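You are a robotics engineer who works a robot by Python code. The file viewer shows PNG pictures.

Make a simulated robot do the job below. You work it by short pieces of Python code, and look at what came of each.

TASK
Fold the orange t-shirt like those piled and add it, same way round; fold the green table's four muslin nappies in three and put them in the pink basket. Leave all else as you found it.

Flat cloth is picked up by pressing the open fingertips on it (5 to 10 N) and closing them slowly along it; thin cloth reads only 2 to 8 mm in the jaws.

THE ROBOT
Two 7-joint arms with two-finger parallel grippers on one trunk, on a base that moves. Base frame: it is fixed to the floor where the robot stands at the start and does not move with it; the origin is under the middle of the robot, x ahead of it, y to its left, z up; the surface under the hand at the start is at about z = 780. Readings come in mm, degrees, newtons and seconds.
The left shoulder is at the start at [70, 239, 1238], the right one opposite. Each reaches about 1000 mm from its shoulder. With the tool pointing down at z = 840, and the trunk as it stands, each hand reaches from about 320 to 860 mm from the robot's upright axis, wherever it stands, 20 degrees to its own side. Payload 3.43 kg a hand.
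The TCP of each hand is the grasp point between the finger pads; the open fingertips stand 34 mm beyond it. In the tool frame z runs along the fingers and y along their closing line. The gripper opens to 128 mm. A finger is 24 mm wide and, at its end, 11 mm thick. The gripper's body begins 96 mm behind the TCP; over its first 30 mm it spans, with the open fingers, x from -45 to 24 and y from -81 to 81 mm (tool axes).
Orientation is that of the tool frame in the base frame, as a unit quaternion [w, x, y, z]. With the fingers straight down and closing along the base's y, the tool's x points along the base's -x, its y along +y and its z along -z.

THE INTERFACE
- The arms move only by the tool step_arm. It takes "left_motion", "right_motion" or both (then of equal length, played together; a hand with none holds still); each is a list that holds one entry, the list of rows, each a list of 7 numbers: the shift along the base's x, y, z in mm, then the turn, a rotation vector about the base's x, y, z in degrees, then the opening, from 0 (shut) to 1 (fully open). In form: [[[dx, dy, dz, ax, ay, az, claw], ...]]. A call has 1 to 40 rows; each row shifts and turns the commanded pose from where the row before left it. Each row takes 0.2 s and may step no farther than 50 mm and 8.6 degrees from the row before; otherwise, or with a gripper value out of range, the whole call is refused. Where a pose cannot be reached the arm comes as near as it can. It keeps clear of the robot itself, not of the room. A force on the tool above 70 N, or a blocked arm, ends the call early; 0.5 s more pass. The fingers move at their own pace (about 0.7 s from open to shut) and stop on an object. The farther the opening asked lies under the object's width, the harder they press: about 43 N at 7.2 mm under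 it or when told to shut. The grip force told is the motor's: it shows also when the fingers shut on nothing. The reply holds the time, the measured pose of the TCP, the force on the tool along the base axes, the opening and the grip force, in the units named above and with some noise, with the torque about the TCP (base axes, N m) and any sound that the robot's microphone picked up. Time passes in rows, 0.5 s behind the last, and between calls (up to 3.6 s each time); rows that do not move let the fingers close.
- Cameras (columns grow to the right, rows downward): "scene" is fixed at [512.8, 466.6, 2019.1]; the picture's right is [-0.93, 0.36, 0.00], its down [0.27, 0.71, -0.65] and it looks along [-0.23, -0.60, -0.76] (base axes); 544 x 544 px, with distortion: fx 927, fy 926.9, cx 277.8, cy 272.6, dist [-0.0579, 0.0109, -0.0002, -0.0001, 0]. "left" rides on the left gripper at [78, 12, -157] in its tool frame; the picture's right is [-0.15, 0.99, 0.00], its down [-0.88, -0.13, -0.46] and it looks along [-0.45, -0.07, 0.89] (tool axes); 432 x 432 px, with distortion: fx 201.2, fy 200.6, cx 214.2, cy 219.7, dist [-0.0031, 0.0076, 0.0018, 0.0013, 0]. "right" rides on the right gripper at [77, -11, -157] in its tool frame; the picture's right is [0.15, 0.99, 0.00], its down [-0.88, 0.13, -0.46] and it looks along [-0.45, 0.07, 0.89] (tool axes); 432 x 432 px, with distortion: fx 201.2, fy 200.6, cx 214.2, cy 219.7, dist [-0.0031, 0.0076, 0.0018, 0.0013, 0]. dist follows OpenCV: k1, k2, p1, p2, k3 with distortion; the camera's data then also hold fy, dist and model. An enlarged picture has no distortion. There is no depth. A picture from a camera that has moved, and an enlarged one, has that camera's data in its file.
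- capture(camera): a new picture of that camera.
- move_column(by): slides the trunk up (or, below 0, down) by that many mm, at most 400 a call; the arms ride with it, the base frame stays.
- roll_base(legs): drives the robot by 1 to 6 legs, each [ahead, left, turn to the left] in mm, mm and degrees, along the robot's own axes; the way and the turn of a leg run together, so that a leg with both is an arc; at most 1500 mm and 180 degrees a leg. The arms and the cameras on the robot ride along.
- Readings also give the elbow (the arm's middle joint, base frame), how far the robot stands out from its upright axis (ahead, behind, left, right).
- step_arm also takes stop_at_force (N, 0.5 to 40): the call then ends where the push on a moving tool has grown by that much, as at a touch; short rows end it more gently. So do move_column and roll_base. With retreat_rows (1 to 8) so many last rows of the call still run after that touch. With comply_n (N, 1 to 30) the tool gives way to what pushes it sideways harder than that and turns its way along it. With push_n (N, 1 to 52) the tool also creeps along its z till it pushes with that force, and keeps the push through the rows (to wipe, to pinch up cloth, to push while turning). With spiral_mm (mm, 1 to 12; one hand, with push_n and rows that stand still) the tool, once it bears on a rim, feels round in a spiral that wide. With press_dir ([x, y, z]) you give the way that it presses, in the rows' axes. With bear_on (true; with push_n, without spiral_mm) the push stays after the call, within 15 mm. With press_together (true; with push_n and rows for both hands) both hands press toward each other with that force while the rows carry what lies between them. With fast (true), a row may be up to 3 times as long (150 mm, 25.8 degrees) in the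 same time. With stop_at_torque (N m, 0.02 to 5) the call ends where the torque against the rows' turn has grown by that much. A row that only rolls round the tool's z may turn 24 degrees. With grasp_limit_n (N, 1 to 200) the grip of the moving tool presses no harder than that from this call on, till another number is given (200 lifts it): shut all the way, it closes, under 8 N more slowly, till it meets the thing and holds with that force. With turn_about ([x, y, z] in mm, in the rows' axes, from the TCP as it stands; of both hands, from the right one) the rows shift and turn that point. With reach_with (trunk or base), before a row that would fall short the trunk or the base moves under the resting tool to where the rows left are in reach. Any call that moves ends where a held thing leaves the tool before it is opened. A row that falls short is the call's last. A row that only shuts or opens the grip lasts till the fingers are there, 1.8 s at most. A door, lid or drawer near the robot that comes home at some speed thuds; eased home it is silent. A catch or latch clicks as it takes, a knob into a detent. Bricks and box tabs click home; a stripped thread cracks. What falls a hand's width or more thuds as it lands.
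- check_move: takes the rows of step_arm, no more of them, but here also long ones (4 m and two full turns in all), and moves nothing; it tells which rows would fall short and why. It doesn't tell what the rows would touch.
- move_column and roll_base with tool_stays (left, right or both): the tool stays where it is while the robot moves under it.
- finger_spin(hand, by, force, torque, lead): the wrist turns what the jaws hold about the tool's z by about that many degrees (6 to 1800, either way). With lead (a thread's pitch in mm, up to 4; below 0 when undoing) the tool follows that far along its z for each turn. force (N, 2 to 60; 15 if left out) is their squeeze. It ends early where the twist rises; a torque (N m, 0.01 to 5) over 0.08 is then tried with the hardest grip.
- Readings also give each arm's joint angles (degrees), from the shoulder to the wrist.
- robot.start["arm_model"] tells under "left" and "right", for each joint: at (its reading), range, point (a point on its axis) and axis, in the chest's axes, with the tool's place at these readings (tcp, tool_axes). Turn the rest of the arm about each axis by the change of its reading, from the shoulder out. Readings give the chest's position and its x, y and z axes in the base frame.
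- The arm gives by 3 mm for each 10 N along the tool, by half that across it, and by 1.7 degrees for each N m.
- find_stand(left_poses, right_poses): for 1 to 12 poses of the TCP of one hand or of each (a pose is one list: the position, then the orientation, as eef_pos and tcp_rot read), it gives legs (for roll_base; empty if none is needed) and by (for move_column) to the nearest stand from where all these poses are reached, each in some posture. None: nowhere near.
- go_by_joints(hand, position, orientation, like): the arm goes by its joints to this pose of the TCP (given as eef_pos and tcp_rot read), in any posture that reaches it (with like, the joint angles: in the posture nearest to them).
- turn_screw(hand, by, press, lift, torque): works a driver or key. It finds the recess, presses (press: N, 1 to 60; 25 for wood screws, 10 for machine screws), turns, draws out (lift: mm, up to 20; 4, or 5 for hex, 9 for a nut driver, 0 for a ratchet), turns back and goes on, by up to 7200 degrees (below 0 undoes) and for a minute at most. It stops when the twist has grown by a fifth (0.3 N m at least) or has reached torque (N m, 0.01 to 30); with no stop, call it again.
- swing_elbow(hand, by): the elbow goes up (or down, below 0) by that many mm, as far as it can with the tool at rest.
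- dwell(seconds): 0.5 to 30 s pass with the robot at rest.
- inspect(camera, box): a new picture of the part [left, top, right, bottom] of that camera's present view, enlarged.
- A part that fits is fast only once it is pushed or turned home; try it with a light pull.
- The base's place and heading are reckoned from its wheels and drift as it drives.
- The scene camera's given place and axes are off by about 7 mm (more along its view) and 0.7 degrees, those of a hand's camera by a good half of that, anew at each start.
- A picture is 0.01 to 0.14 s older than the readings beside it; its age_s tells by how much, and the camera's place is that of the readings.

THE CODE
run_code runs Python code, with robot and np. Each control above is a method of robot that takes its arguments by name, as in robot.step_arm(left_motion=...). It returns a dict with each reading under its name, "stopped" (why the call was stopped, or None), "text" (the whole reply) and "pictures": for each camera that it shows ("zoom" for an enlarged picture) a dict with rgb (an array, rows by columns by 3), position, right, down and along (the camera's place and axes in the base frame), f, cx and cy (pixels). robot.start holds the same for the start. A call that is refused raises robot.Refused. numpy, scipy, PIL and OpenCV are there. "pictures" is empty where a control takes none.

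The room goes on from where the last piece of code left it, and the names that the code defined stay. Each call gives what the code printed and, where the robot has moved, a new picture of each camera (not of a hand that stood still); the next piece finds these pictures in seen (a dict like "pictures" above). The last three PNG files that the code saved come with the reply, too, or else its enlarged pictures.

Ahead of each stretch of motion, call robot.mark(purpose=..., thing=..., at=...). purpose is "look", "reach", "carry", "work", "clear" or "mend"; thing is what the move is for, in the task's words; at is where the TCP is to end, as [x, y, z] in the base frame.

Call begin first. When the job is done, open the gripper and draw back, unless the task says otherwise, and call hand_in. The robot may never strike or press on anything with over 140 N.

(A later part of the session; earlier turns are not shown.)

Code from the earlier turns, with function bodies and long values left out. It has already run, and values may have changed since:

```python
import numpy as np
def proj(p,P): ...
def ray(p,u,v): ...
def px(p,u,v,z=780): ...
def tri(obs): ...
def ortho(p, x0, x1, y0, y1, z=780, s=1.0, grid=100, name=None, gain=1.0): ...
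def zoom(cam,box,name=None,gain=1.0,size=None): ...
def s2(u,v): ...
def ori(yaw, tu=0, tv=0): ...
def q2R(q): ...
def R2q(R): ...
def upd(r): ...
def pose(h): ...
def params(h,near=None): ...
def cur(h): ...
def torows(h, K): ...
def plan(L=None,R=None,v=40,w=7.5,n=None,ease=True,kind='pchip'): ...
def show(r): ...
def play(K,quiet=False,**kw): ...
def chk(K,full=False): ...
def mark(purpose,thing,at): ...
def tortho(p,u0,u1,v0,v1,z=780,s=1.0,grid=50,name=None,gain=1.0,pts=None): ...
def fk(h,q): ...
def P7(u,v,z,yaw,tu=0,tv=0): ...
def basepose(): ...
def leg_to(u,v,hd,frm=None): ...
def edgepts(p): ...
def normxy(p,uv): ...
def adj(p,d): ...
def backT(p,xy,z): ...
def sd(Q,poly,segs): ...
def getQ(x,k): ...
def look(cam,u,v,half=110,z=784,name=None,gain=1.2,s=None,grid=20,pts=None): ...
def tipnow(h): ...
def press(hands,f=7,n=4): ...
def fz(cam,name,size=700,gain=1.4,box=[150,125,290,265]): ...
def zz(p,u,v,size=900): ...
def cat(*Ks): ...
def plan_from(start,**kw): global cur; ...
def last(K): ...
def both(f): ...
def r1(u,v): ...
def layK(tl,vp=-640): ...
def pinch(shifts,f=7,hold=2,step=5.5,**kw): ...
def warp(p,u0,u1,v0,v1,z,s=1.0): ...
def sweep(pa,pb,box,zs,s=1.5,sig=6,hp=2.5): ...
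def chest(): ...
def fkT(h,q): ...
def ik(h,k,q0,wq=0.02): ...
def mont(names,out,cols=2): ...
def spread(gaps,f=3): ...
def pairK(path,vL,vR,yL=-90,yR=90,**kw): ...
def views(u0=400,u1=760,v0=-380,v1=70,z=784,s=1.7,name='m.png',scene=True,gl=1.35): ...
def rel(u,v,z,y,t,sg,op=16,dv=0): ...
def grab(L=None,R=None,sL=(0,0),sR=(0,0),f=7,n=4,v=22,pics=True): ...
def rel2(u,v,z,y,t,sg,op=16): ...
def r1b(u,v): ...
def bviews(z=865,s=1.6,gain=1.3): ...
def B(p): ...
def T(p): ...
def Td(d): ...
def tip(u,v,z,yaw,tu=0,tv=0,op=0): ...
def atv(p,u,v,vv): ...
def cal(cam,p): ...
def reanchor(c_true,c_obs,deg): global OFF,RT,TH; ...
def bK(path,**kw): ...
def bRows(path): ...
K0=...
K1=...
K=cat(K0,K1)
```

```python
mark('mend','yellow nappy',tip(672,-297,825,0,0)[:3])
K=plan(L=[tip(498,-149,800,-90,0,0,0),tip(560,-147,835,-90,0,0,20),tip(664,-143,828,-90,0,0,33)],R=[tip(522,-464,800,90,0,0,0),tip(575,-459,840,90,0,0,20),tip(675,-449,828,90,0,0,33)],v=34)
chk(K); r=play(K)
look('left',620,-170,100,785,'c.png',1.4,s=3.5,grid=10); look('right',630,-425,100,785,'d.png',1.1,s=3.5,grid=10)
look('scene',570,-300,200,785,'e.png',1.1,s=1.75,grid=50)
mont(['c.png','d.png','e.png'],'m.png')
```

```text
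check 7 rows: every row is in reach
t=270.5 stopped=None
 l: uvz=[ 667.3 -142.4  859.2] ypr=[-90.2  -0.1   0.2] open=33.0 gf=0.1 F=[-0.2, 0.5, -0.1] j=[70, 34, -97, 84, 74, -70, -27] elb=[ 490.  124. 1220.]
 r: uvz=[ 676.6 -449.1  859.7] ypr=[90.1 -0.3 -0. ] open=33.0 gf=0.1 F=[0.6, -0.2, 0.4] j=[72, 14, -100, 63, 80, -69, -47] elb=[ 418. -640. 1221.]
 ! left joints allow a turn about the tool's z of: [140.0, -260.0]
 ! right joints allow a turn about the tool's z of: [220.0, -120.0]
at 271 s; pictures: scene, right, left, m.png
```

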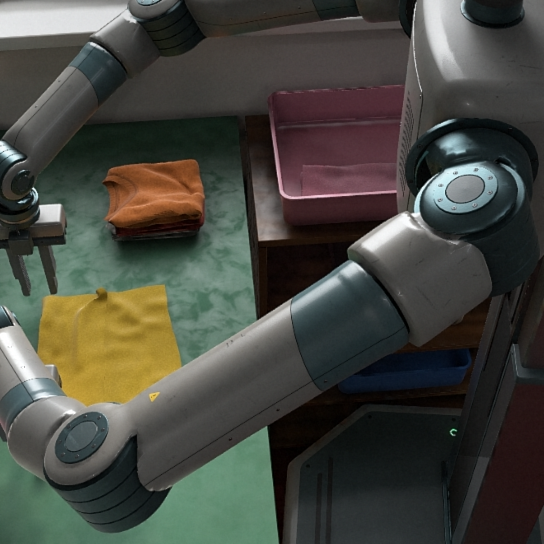

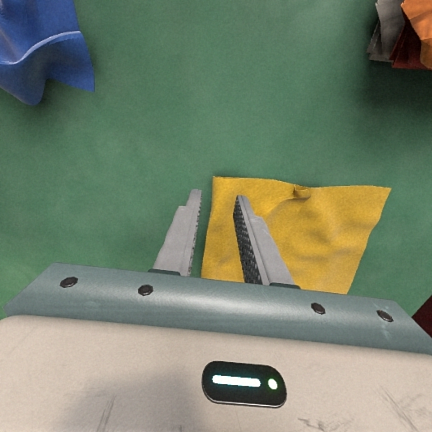

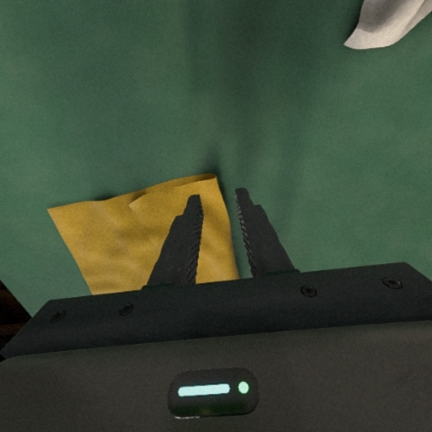

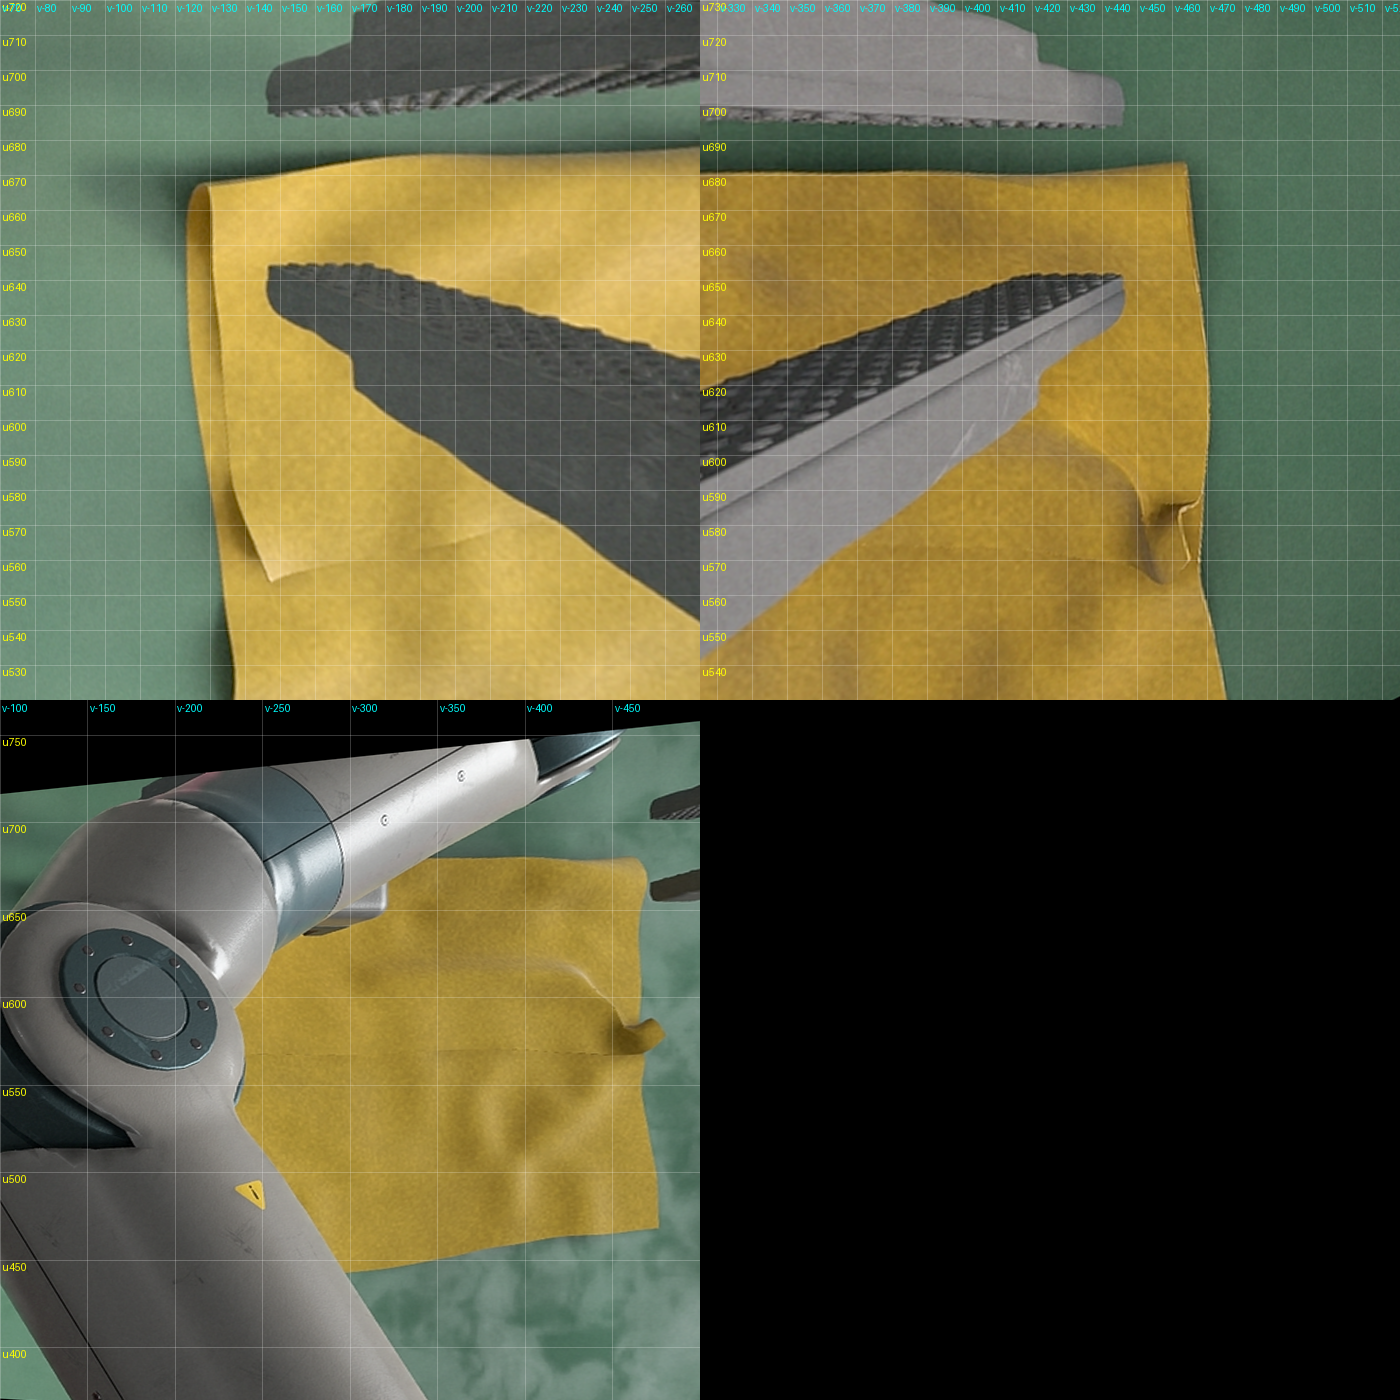

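```python
mark('reach','yellow nappy',tip(660,-297,782,0,0)[:3])
r=grab(L=[tip(662,-141,802,-90,0,0,34),tip(662,-141,786,-90,0,0,34)],R=[tip(672,-450,802,90,0,0,34),tip(672,-450,786,90,0,0,34)],sL=(-14,0),sR=(-14,0),f=5)
```

```text
[(array([ 661.1, -140.7,  782.8]), [-0.5, 0.4, 0.9]), (array([ 672.7, -449.8,  781.4]), [0.6, -0.2, 4.2])]
t=274.9 stopped=None
 l: uvz=[ 648.8 -140.8  815.7] ypr=[-89.7  -0.2  -0.1] open=2.0 gf=24.3 F=[2.5, -1.0, 4.7] j=[65, 33, -97, 82, 70, -67, -26] elb=[ 482.  120. 1194.]
 r: uvz=[ 659.8 -448.9  823.6] ypr=[90.1 -0.1 -0.2] open=2.7 gf=11.9 F=[2.7, 0.7, 10.7] j=[69, 14, -100, 63, 78, -67, -46] elb=[ 410. -640. 1197.]
 ! left joints allow a turn about the tool's z of: [150.0, -260.0]
 ! right joints allow a turn about the tool's z of: [260.0, -120.0]
[array([ 648.9, -140.7,  781.7]), array([ 659.9, -448.8,  789.6])]
at 275 s; pictures: scene, right, left, m.png
```

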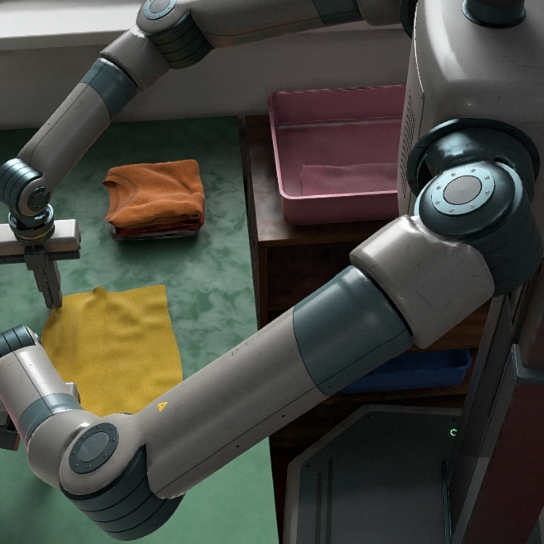

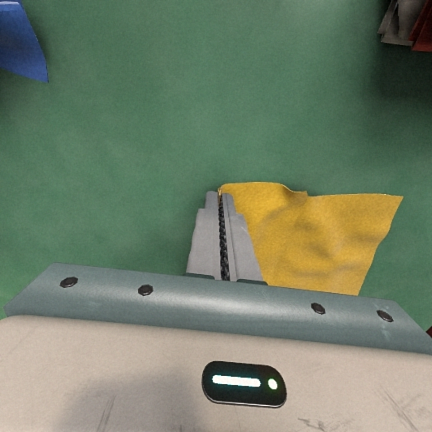

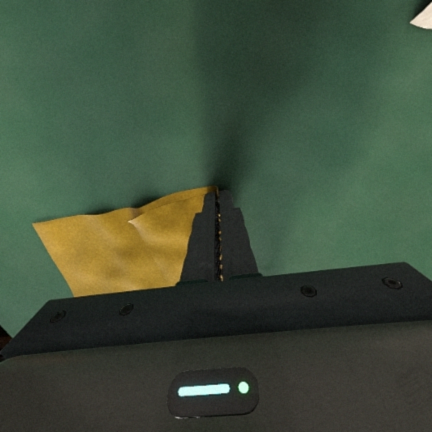

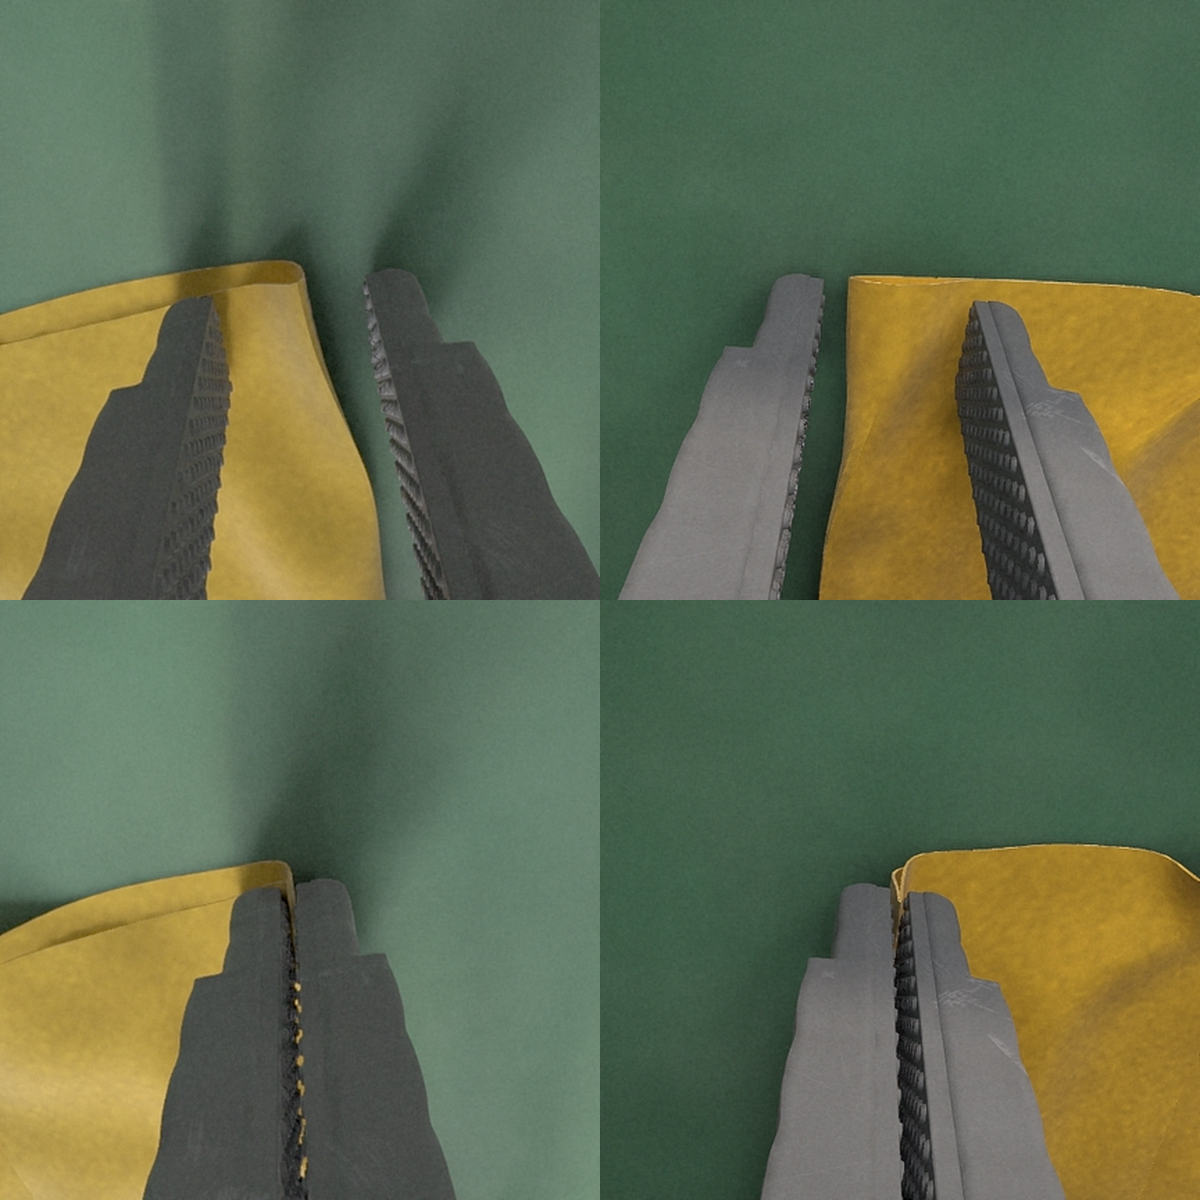

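```python
HL,HR=559.5,574; vL,vR=-141,-451
def hK(path,**kw): return plan(L=[tip(HL+d,vL+(dvl if len(p)>4 else 0),z,-90,t,0,op) for p in path for d,z,t,op in [p[:4]] for dvl in [p[4] if len(p)>4 else 0]],
                               R=[tip(HR+d,vR+(dvr if len(p)>4 else 0),z,90,t,0,op) for p in path for d,z,t,op in [p[:4]] for dvr in [p[5] if len(p)>4 else 0]],**kw)
mark('work','yellow nappy',tip(478,-300,791,0,-25)[:3])
K=hK([(85,800,0,0),(72,822,0,0),(49,846,0,0),(24,866,-2,0),(0,881,-5,0)],v=20)
r=play(K)
zoom('left',[20,110,300,300],'a.png',1.5,700); zoom('right',[150,110,430,300],'b.png',1.0,700); zoom('scene',[20,240,250,470],'c.png',1.1,700)
mont(['a.png','b.png','c.png'],'m.png')
```

```text
t=277.2 stopped=None
 l: uvz=[ 555.1 -141.2  912.5] ypr=[-90.1  -4.8  -0.1] open=2.0 gf=24.3 F=[1.2, -0.5, 1.0] j=[71, 42, -98, 114, 63, -77, -4] elb=[ 469.  180. 1236.]
 r: uvz=[ 569.7 -452.3  910. ] ypr=[90.  -4.8  0.3] open=2.4 gf=11.4 F=[0.8, -0.4, 0.0] j=[76, 28, -102, 99, 69, -72, -23] elb=[ 383. -730. 1249.]
 ! left joints allow a turn about the tool's z of: [180.0, -210.0]
 ! right joints allow a turn about the tool's z of: [230.0, -150.0]
at 277 s; pictures: scene, right, left, m.png
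```

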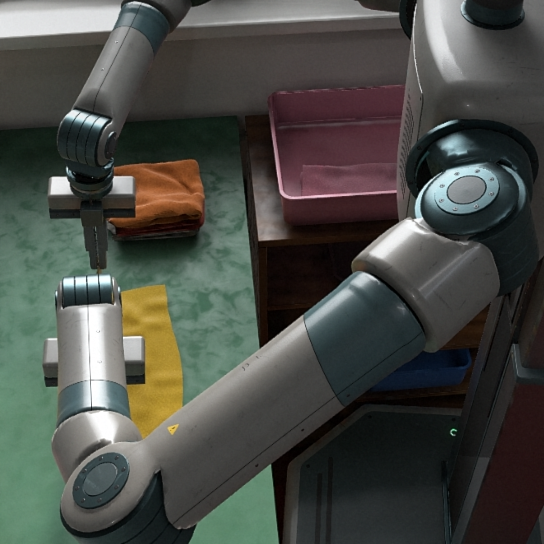

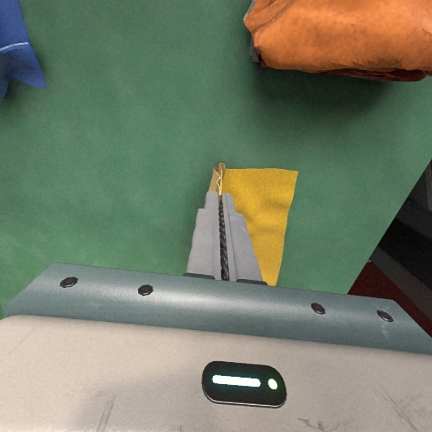

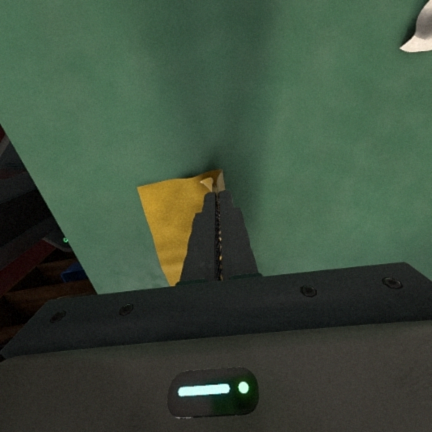

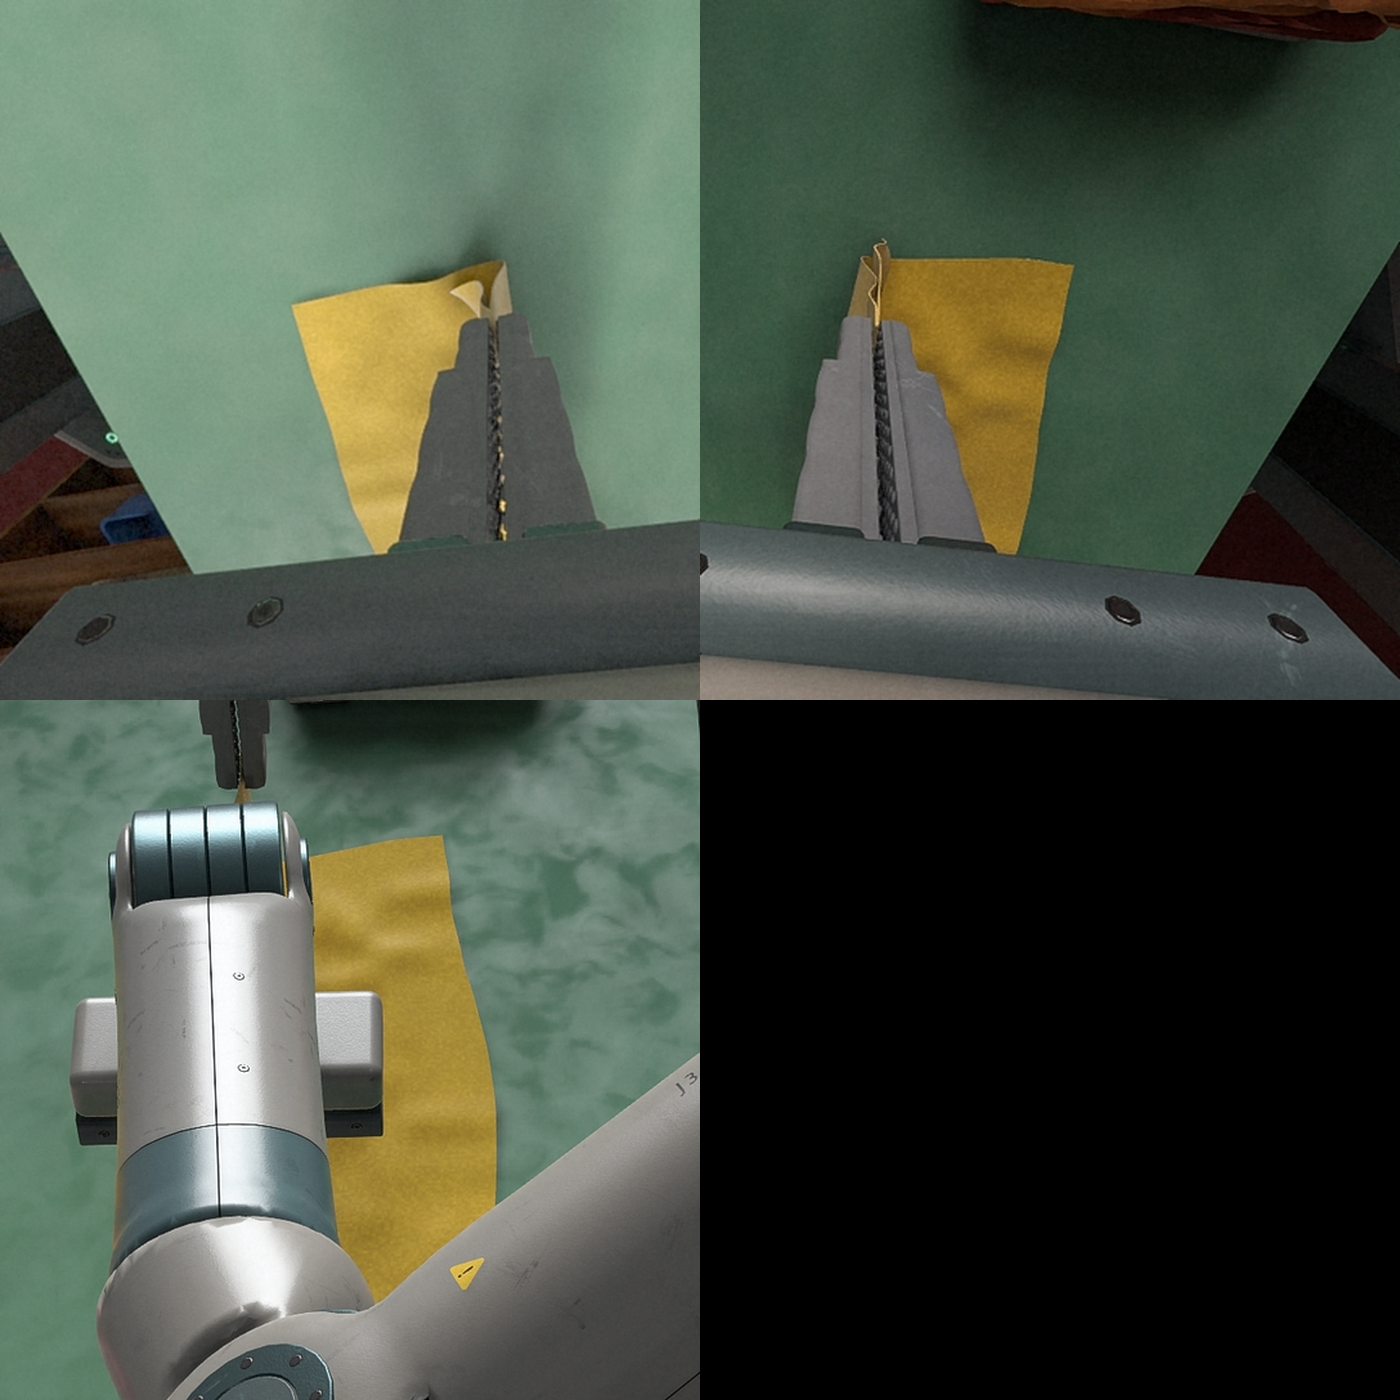

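```python
look('left',520,-190,100,782,'c.png',1.4,s=3.5,grid=10); look('right',530,-415,100,782,'d.png',1.1,s=3.5,grid=10)
look('scene',500,-300,200,782,'e.png',1.1,s=1.75,grid=50)
mont(['c.png','d.png','e.png'],'m.png')
```

```text
at 277 s; pictures: m.png
```

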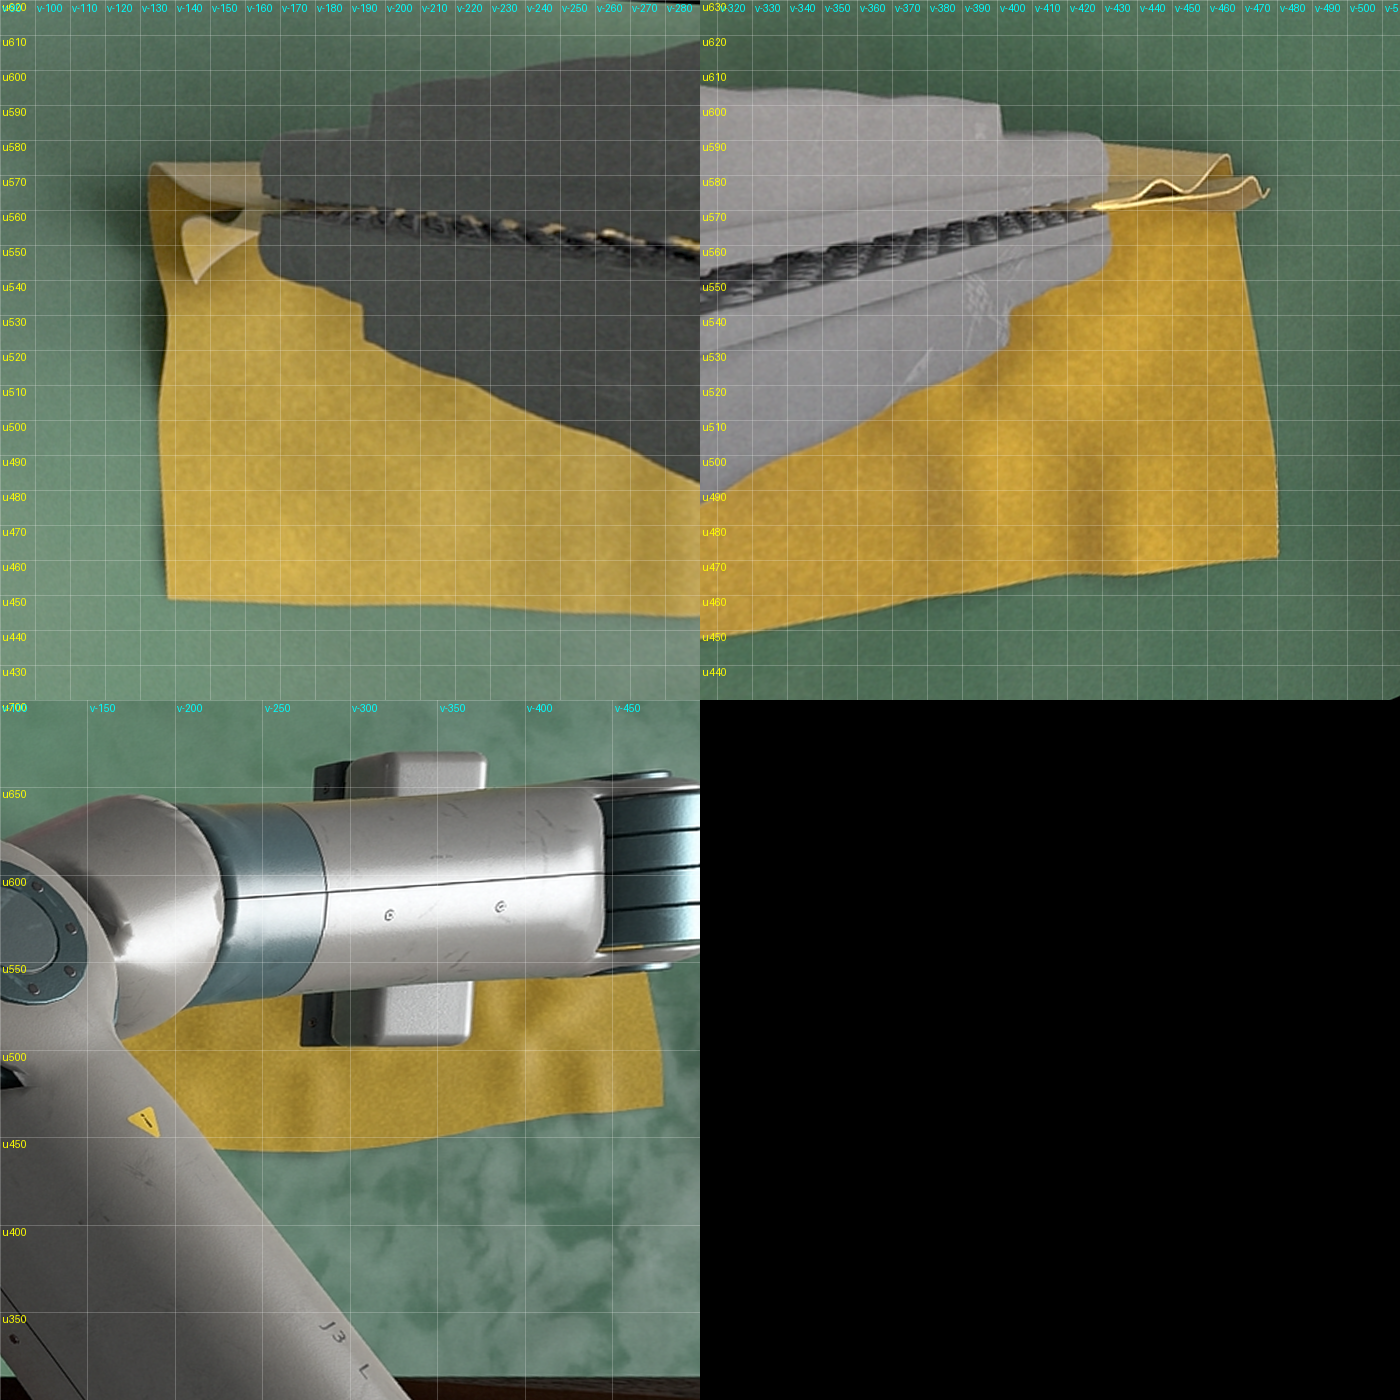

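```python
K=hK([(-14,880,-7,0,0,-2),(-32,866,-11,0,-1,-4),(-53,843,-16,0,-2,-6),(-74,817,-21,0,-3,-8),(-87,794,-25,0,-4,-10)],v=18)
chk(K); r=play(K)
look('left',510,-190,100,785,'c.png',1.4,s=3.5,grid=10); look('right',525,-415,100,785,'d.png',1.1,s=3.5,grid=10)
look('scene',500,-300,200,785,'e.png',1.1,s=1.75,grid=50)
mont(['c.png','d.png','e.png'],'m.png'); print(tipnow('left'),tipnow('right'))
```

```text
check 9 rows: every row is in reach
t=279.6 stopped=None
 l: uvz=[ 457.5 -145.7  825.3] ypr=[-89.7 -25.   -0.2] open=2.0 gf=24.3 F=[0.0, -1.4, 2.6] j=[53, 39, -107, 126, 18, -86, 20] elb=[ 423.  171. 1136.]
 r: uvz=[ 471.9 -460.8  825. ] ypr=[ 90.1 -24.8   0.2] open=2.4 gf=10.8 F=[0.4, -1.9, 0.9] j=[61, 35, -109, 117, 24, -72, 2] elb=[ 311. -770. 1163.]
 ! left joints allow a turn about the tool's z of: [220.0, -250.0]
 ! right joints allow a turn about the tool's z of: [260.0, -210.0]
[ 471.85706378 -145.65146882  794.47825001] [ 486.09764498 -460.85160672  794.1266682 ]
at 280 s; pictures: scene, right, left, m.png
```

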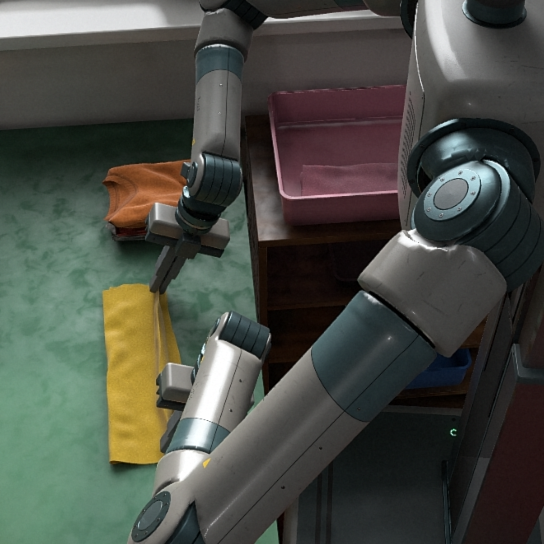

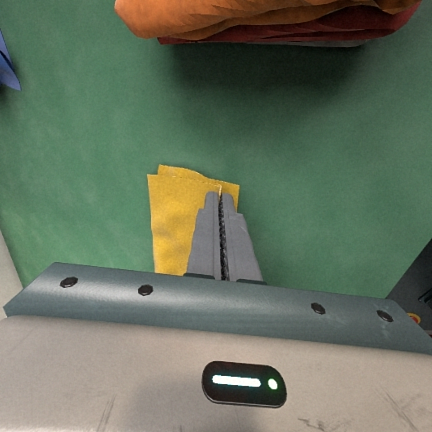

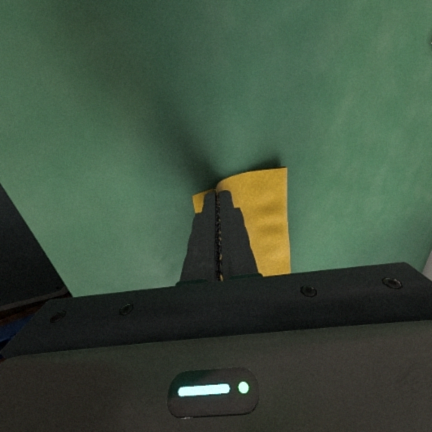

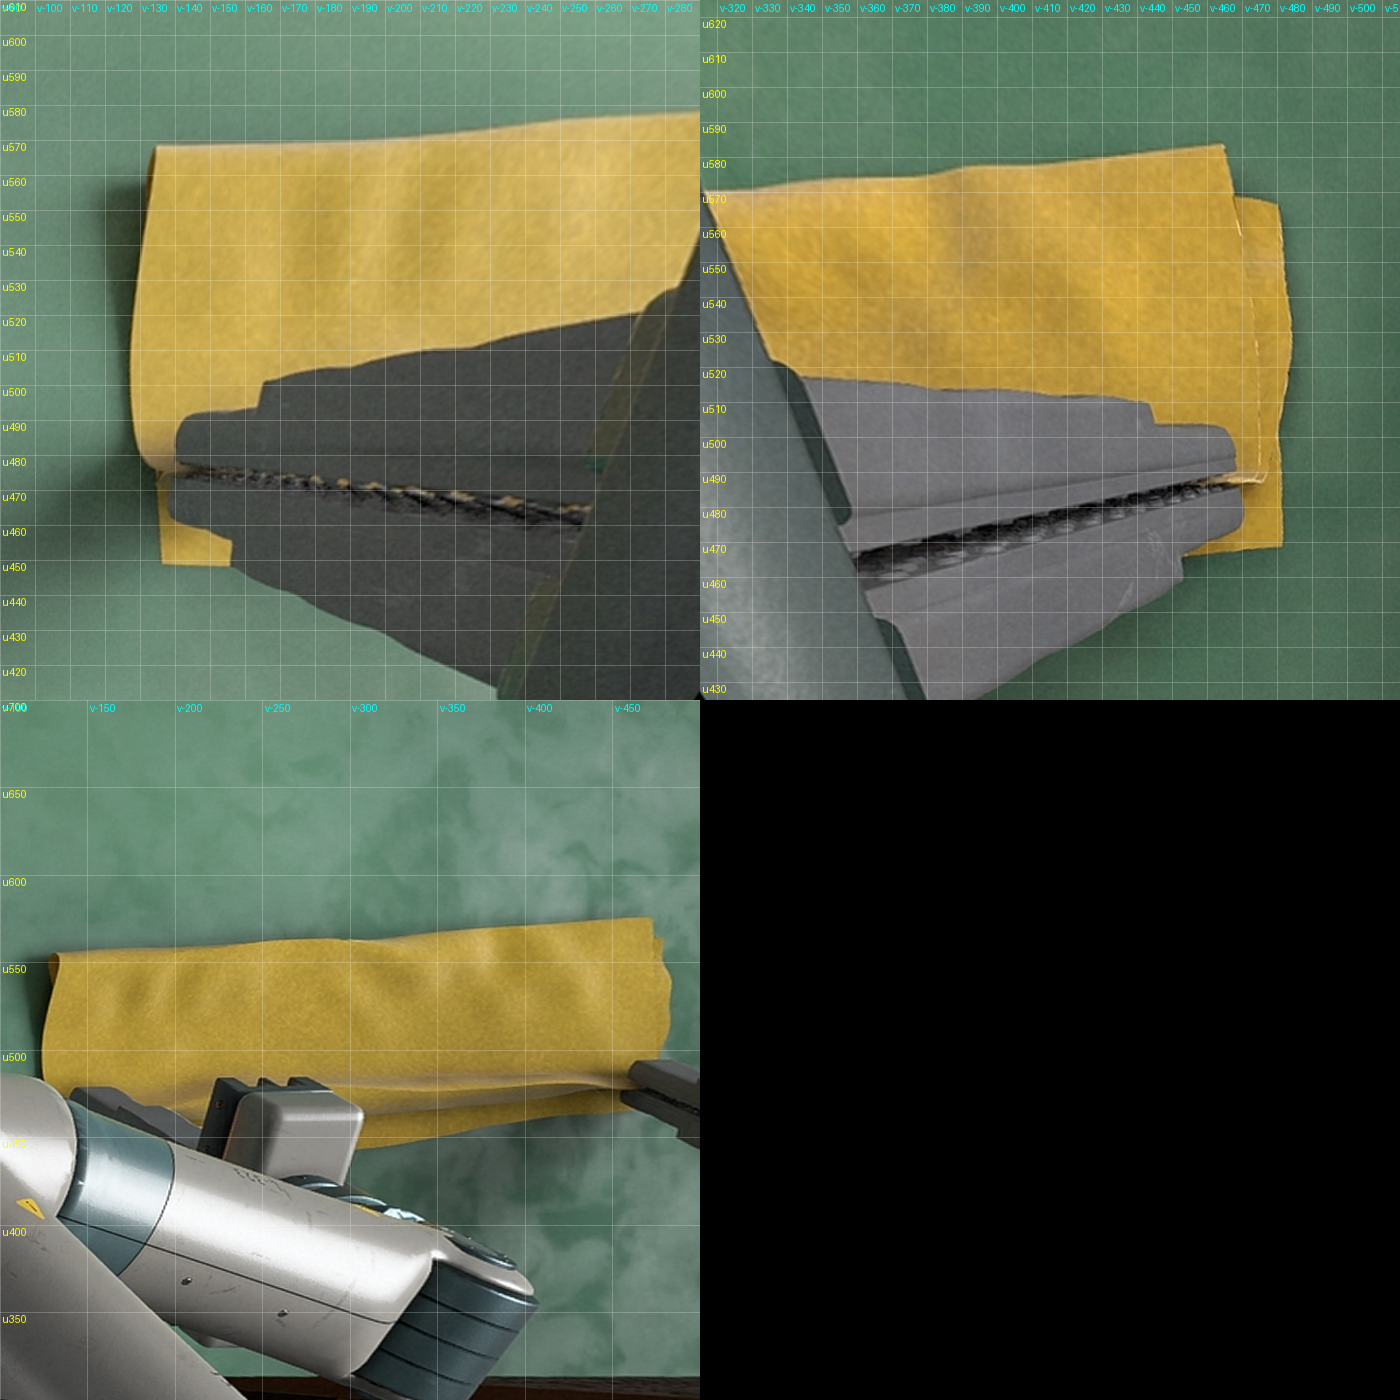

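```python
mark('clear','yellow nappy',tip(455,-303,820,0,-18)[:3])
K0={'left':np.array(rel2(472,-145.5,792,-90,-25,-1,16)),'right':np.array(rel2(486,-461,792,90,-25,-1,16))}
K1=plan_from(last(K0),L=[tip(447,-146,835,-90,-13,0,22),tip(500,-147,845,-90,-5,0,32),tip(556,-148,828,-90,0,0,36)],R=[tip(461,-460,835,90,-13,0,22),tip(515,-457,845,90,-5,0,32),tip(570,-454,828,90,0,0,36)],v=28)
chk(cat(K0,K1))
play(K0,quiet=True)
mark('reach','yellow nappy',tip(563,-301,782,0,0)[:3])
r=play(K1)
look('left',510,-190,100,785,'c.png',1.4,s=3.5,grid=10); look('right',525,-415,100,785,'d.png',1.1,s=3.5,grid=10)
look('scene',500,-300,200,785,'e.png',1.1,s=1.75,grid=50)
mont(['c.png','d.png','e.png'],'m.png'); print(tipnow('left'),tipnow('right'))
```

```text
check 11 rows: every row is in reach
t=282.9 stopped=None
 l: uvz=[ 556.2 -147.9  862.4] ypr=[-89.9   0.2  -0.1] open=34.0 gf=0.0 F=[-0.7, -0.5, 0.3] j=[66, 39, -98, 105, 65, -74, -10] elb=[ 469.  162. 1209.]
 r: uvz=[ 570.1 -453.4  861.9] ypr=[90.1 -0.1  0.1] open=34.3 gf=0.0 F=[0.5, 0.2, 0.8] j=[72, 25, -103, 90, 72, -70, -29] elb=[ 386. -711. 1225.]
 ! left joints allow a turn about the tool's z of: [170.0, -220.0]
 ! right joints allow a turn about the tool's z of: [260.0, -140.0]
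[ 556.05983535 -147.81433683  828.40027189] [ 570.14252112 -453.41069605  827.90006797]
at 283 s; pictures: scene, right, left, m.png
```

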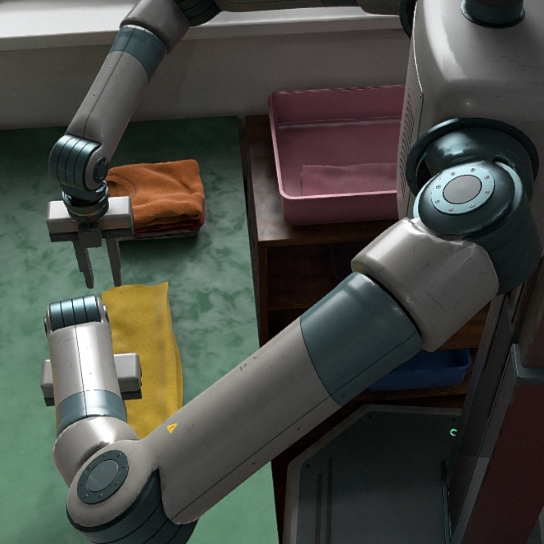

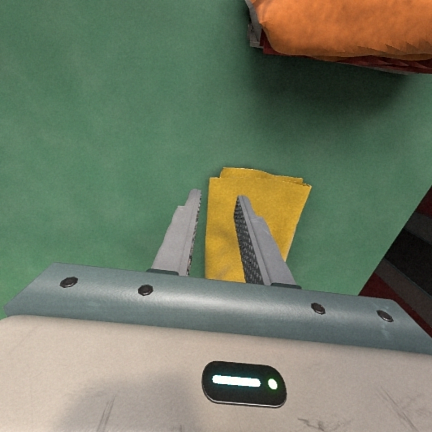

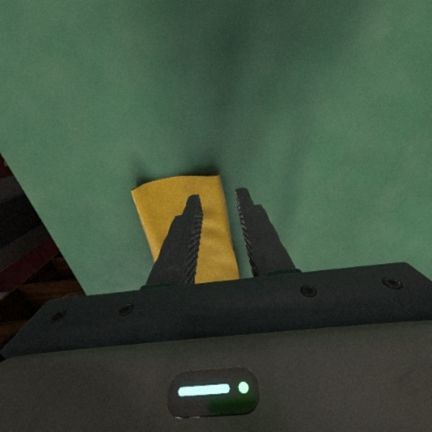

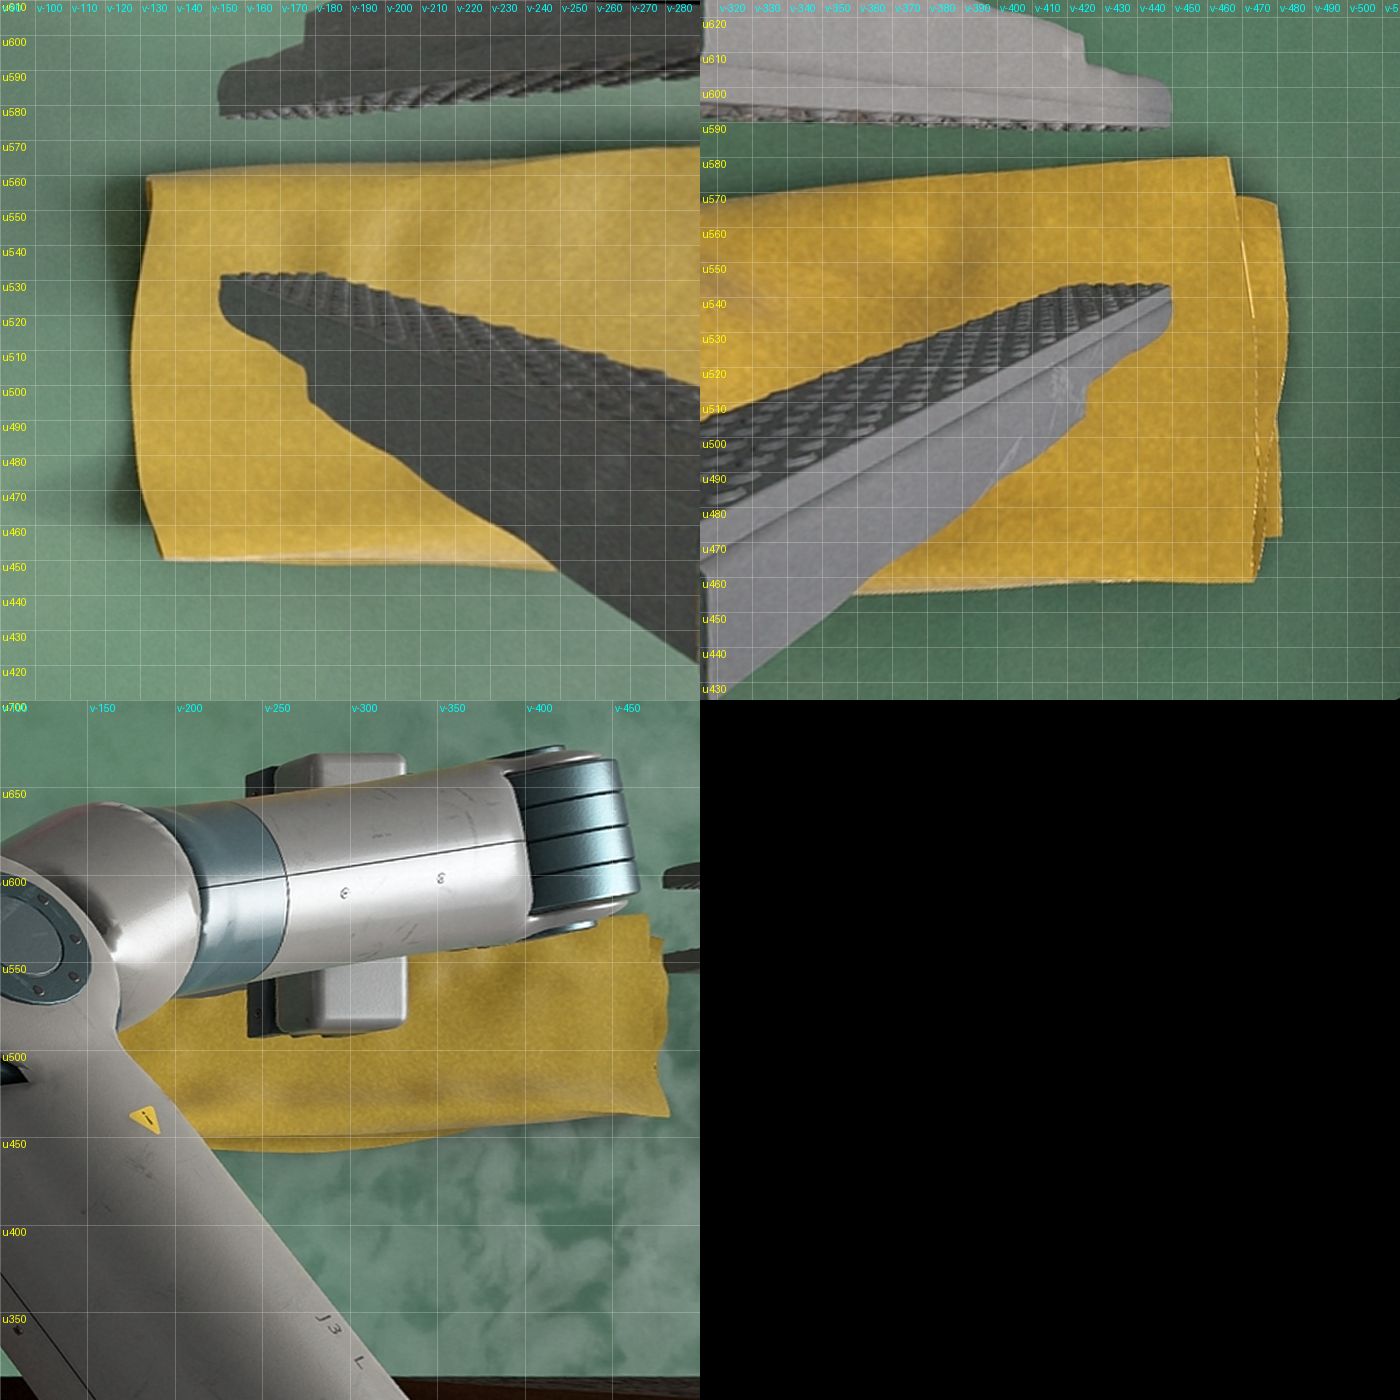

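```python
r=grab(L=[tip(548,-148,804,-90,0,0,39),tip(548,-148,786,-90,0,0,39)],R=[tip(566,-453,804,90,0,0,39),tip(566,-453,786,90,0,0,39)],sL=(-17,0),sR=(-17,0),f=5)
```

```text
[(array([ 547.6, -148.1,  782.6]), [-0.6, 0.2, 1.5]), (array([ 566.1, -453. ,  782.1]), [0.9, 0.4, 2.9])]
t=287.3 stopped=None
 l: uvz=[ 532.4 -148.8  816.7] ypr=[-90.1  -0.3   0.4] open=2.4 gf=43.6 F=[2.8, -2.4, 4.4] j=[62, 38, -100, 105, 60, -70, -7] elb=[ 459.  159. 1183.]
 r: uvz=[ 551.8 -451.8  819.9] ypr=[90.1 -0.4  0. ] open=2.7 gf=18.8 F=[5.7, 0.0, 6.1] j=[68, 25, -104, 90, 68, -68, -28] elb=[ 376. -710. 1197.]
 ! left joints allow a turn about the tool's z of: [180.0, -250.0]
 ! right joints allow a turn about the tool's z of: [260.0, -150.0]
[array([ 532.6, -149.1,  782.7]), array([ 552. , -451.8,  785.9])]
at 287 s; pictures: scene, right, left, m.png
```

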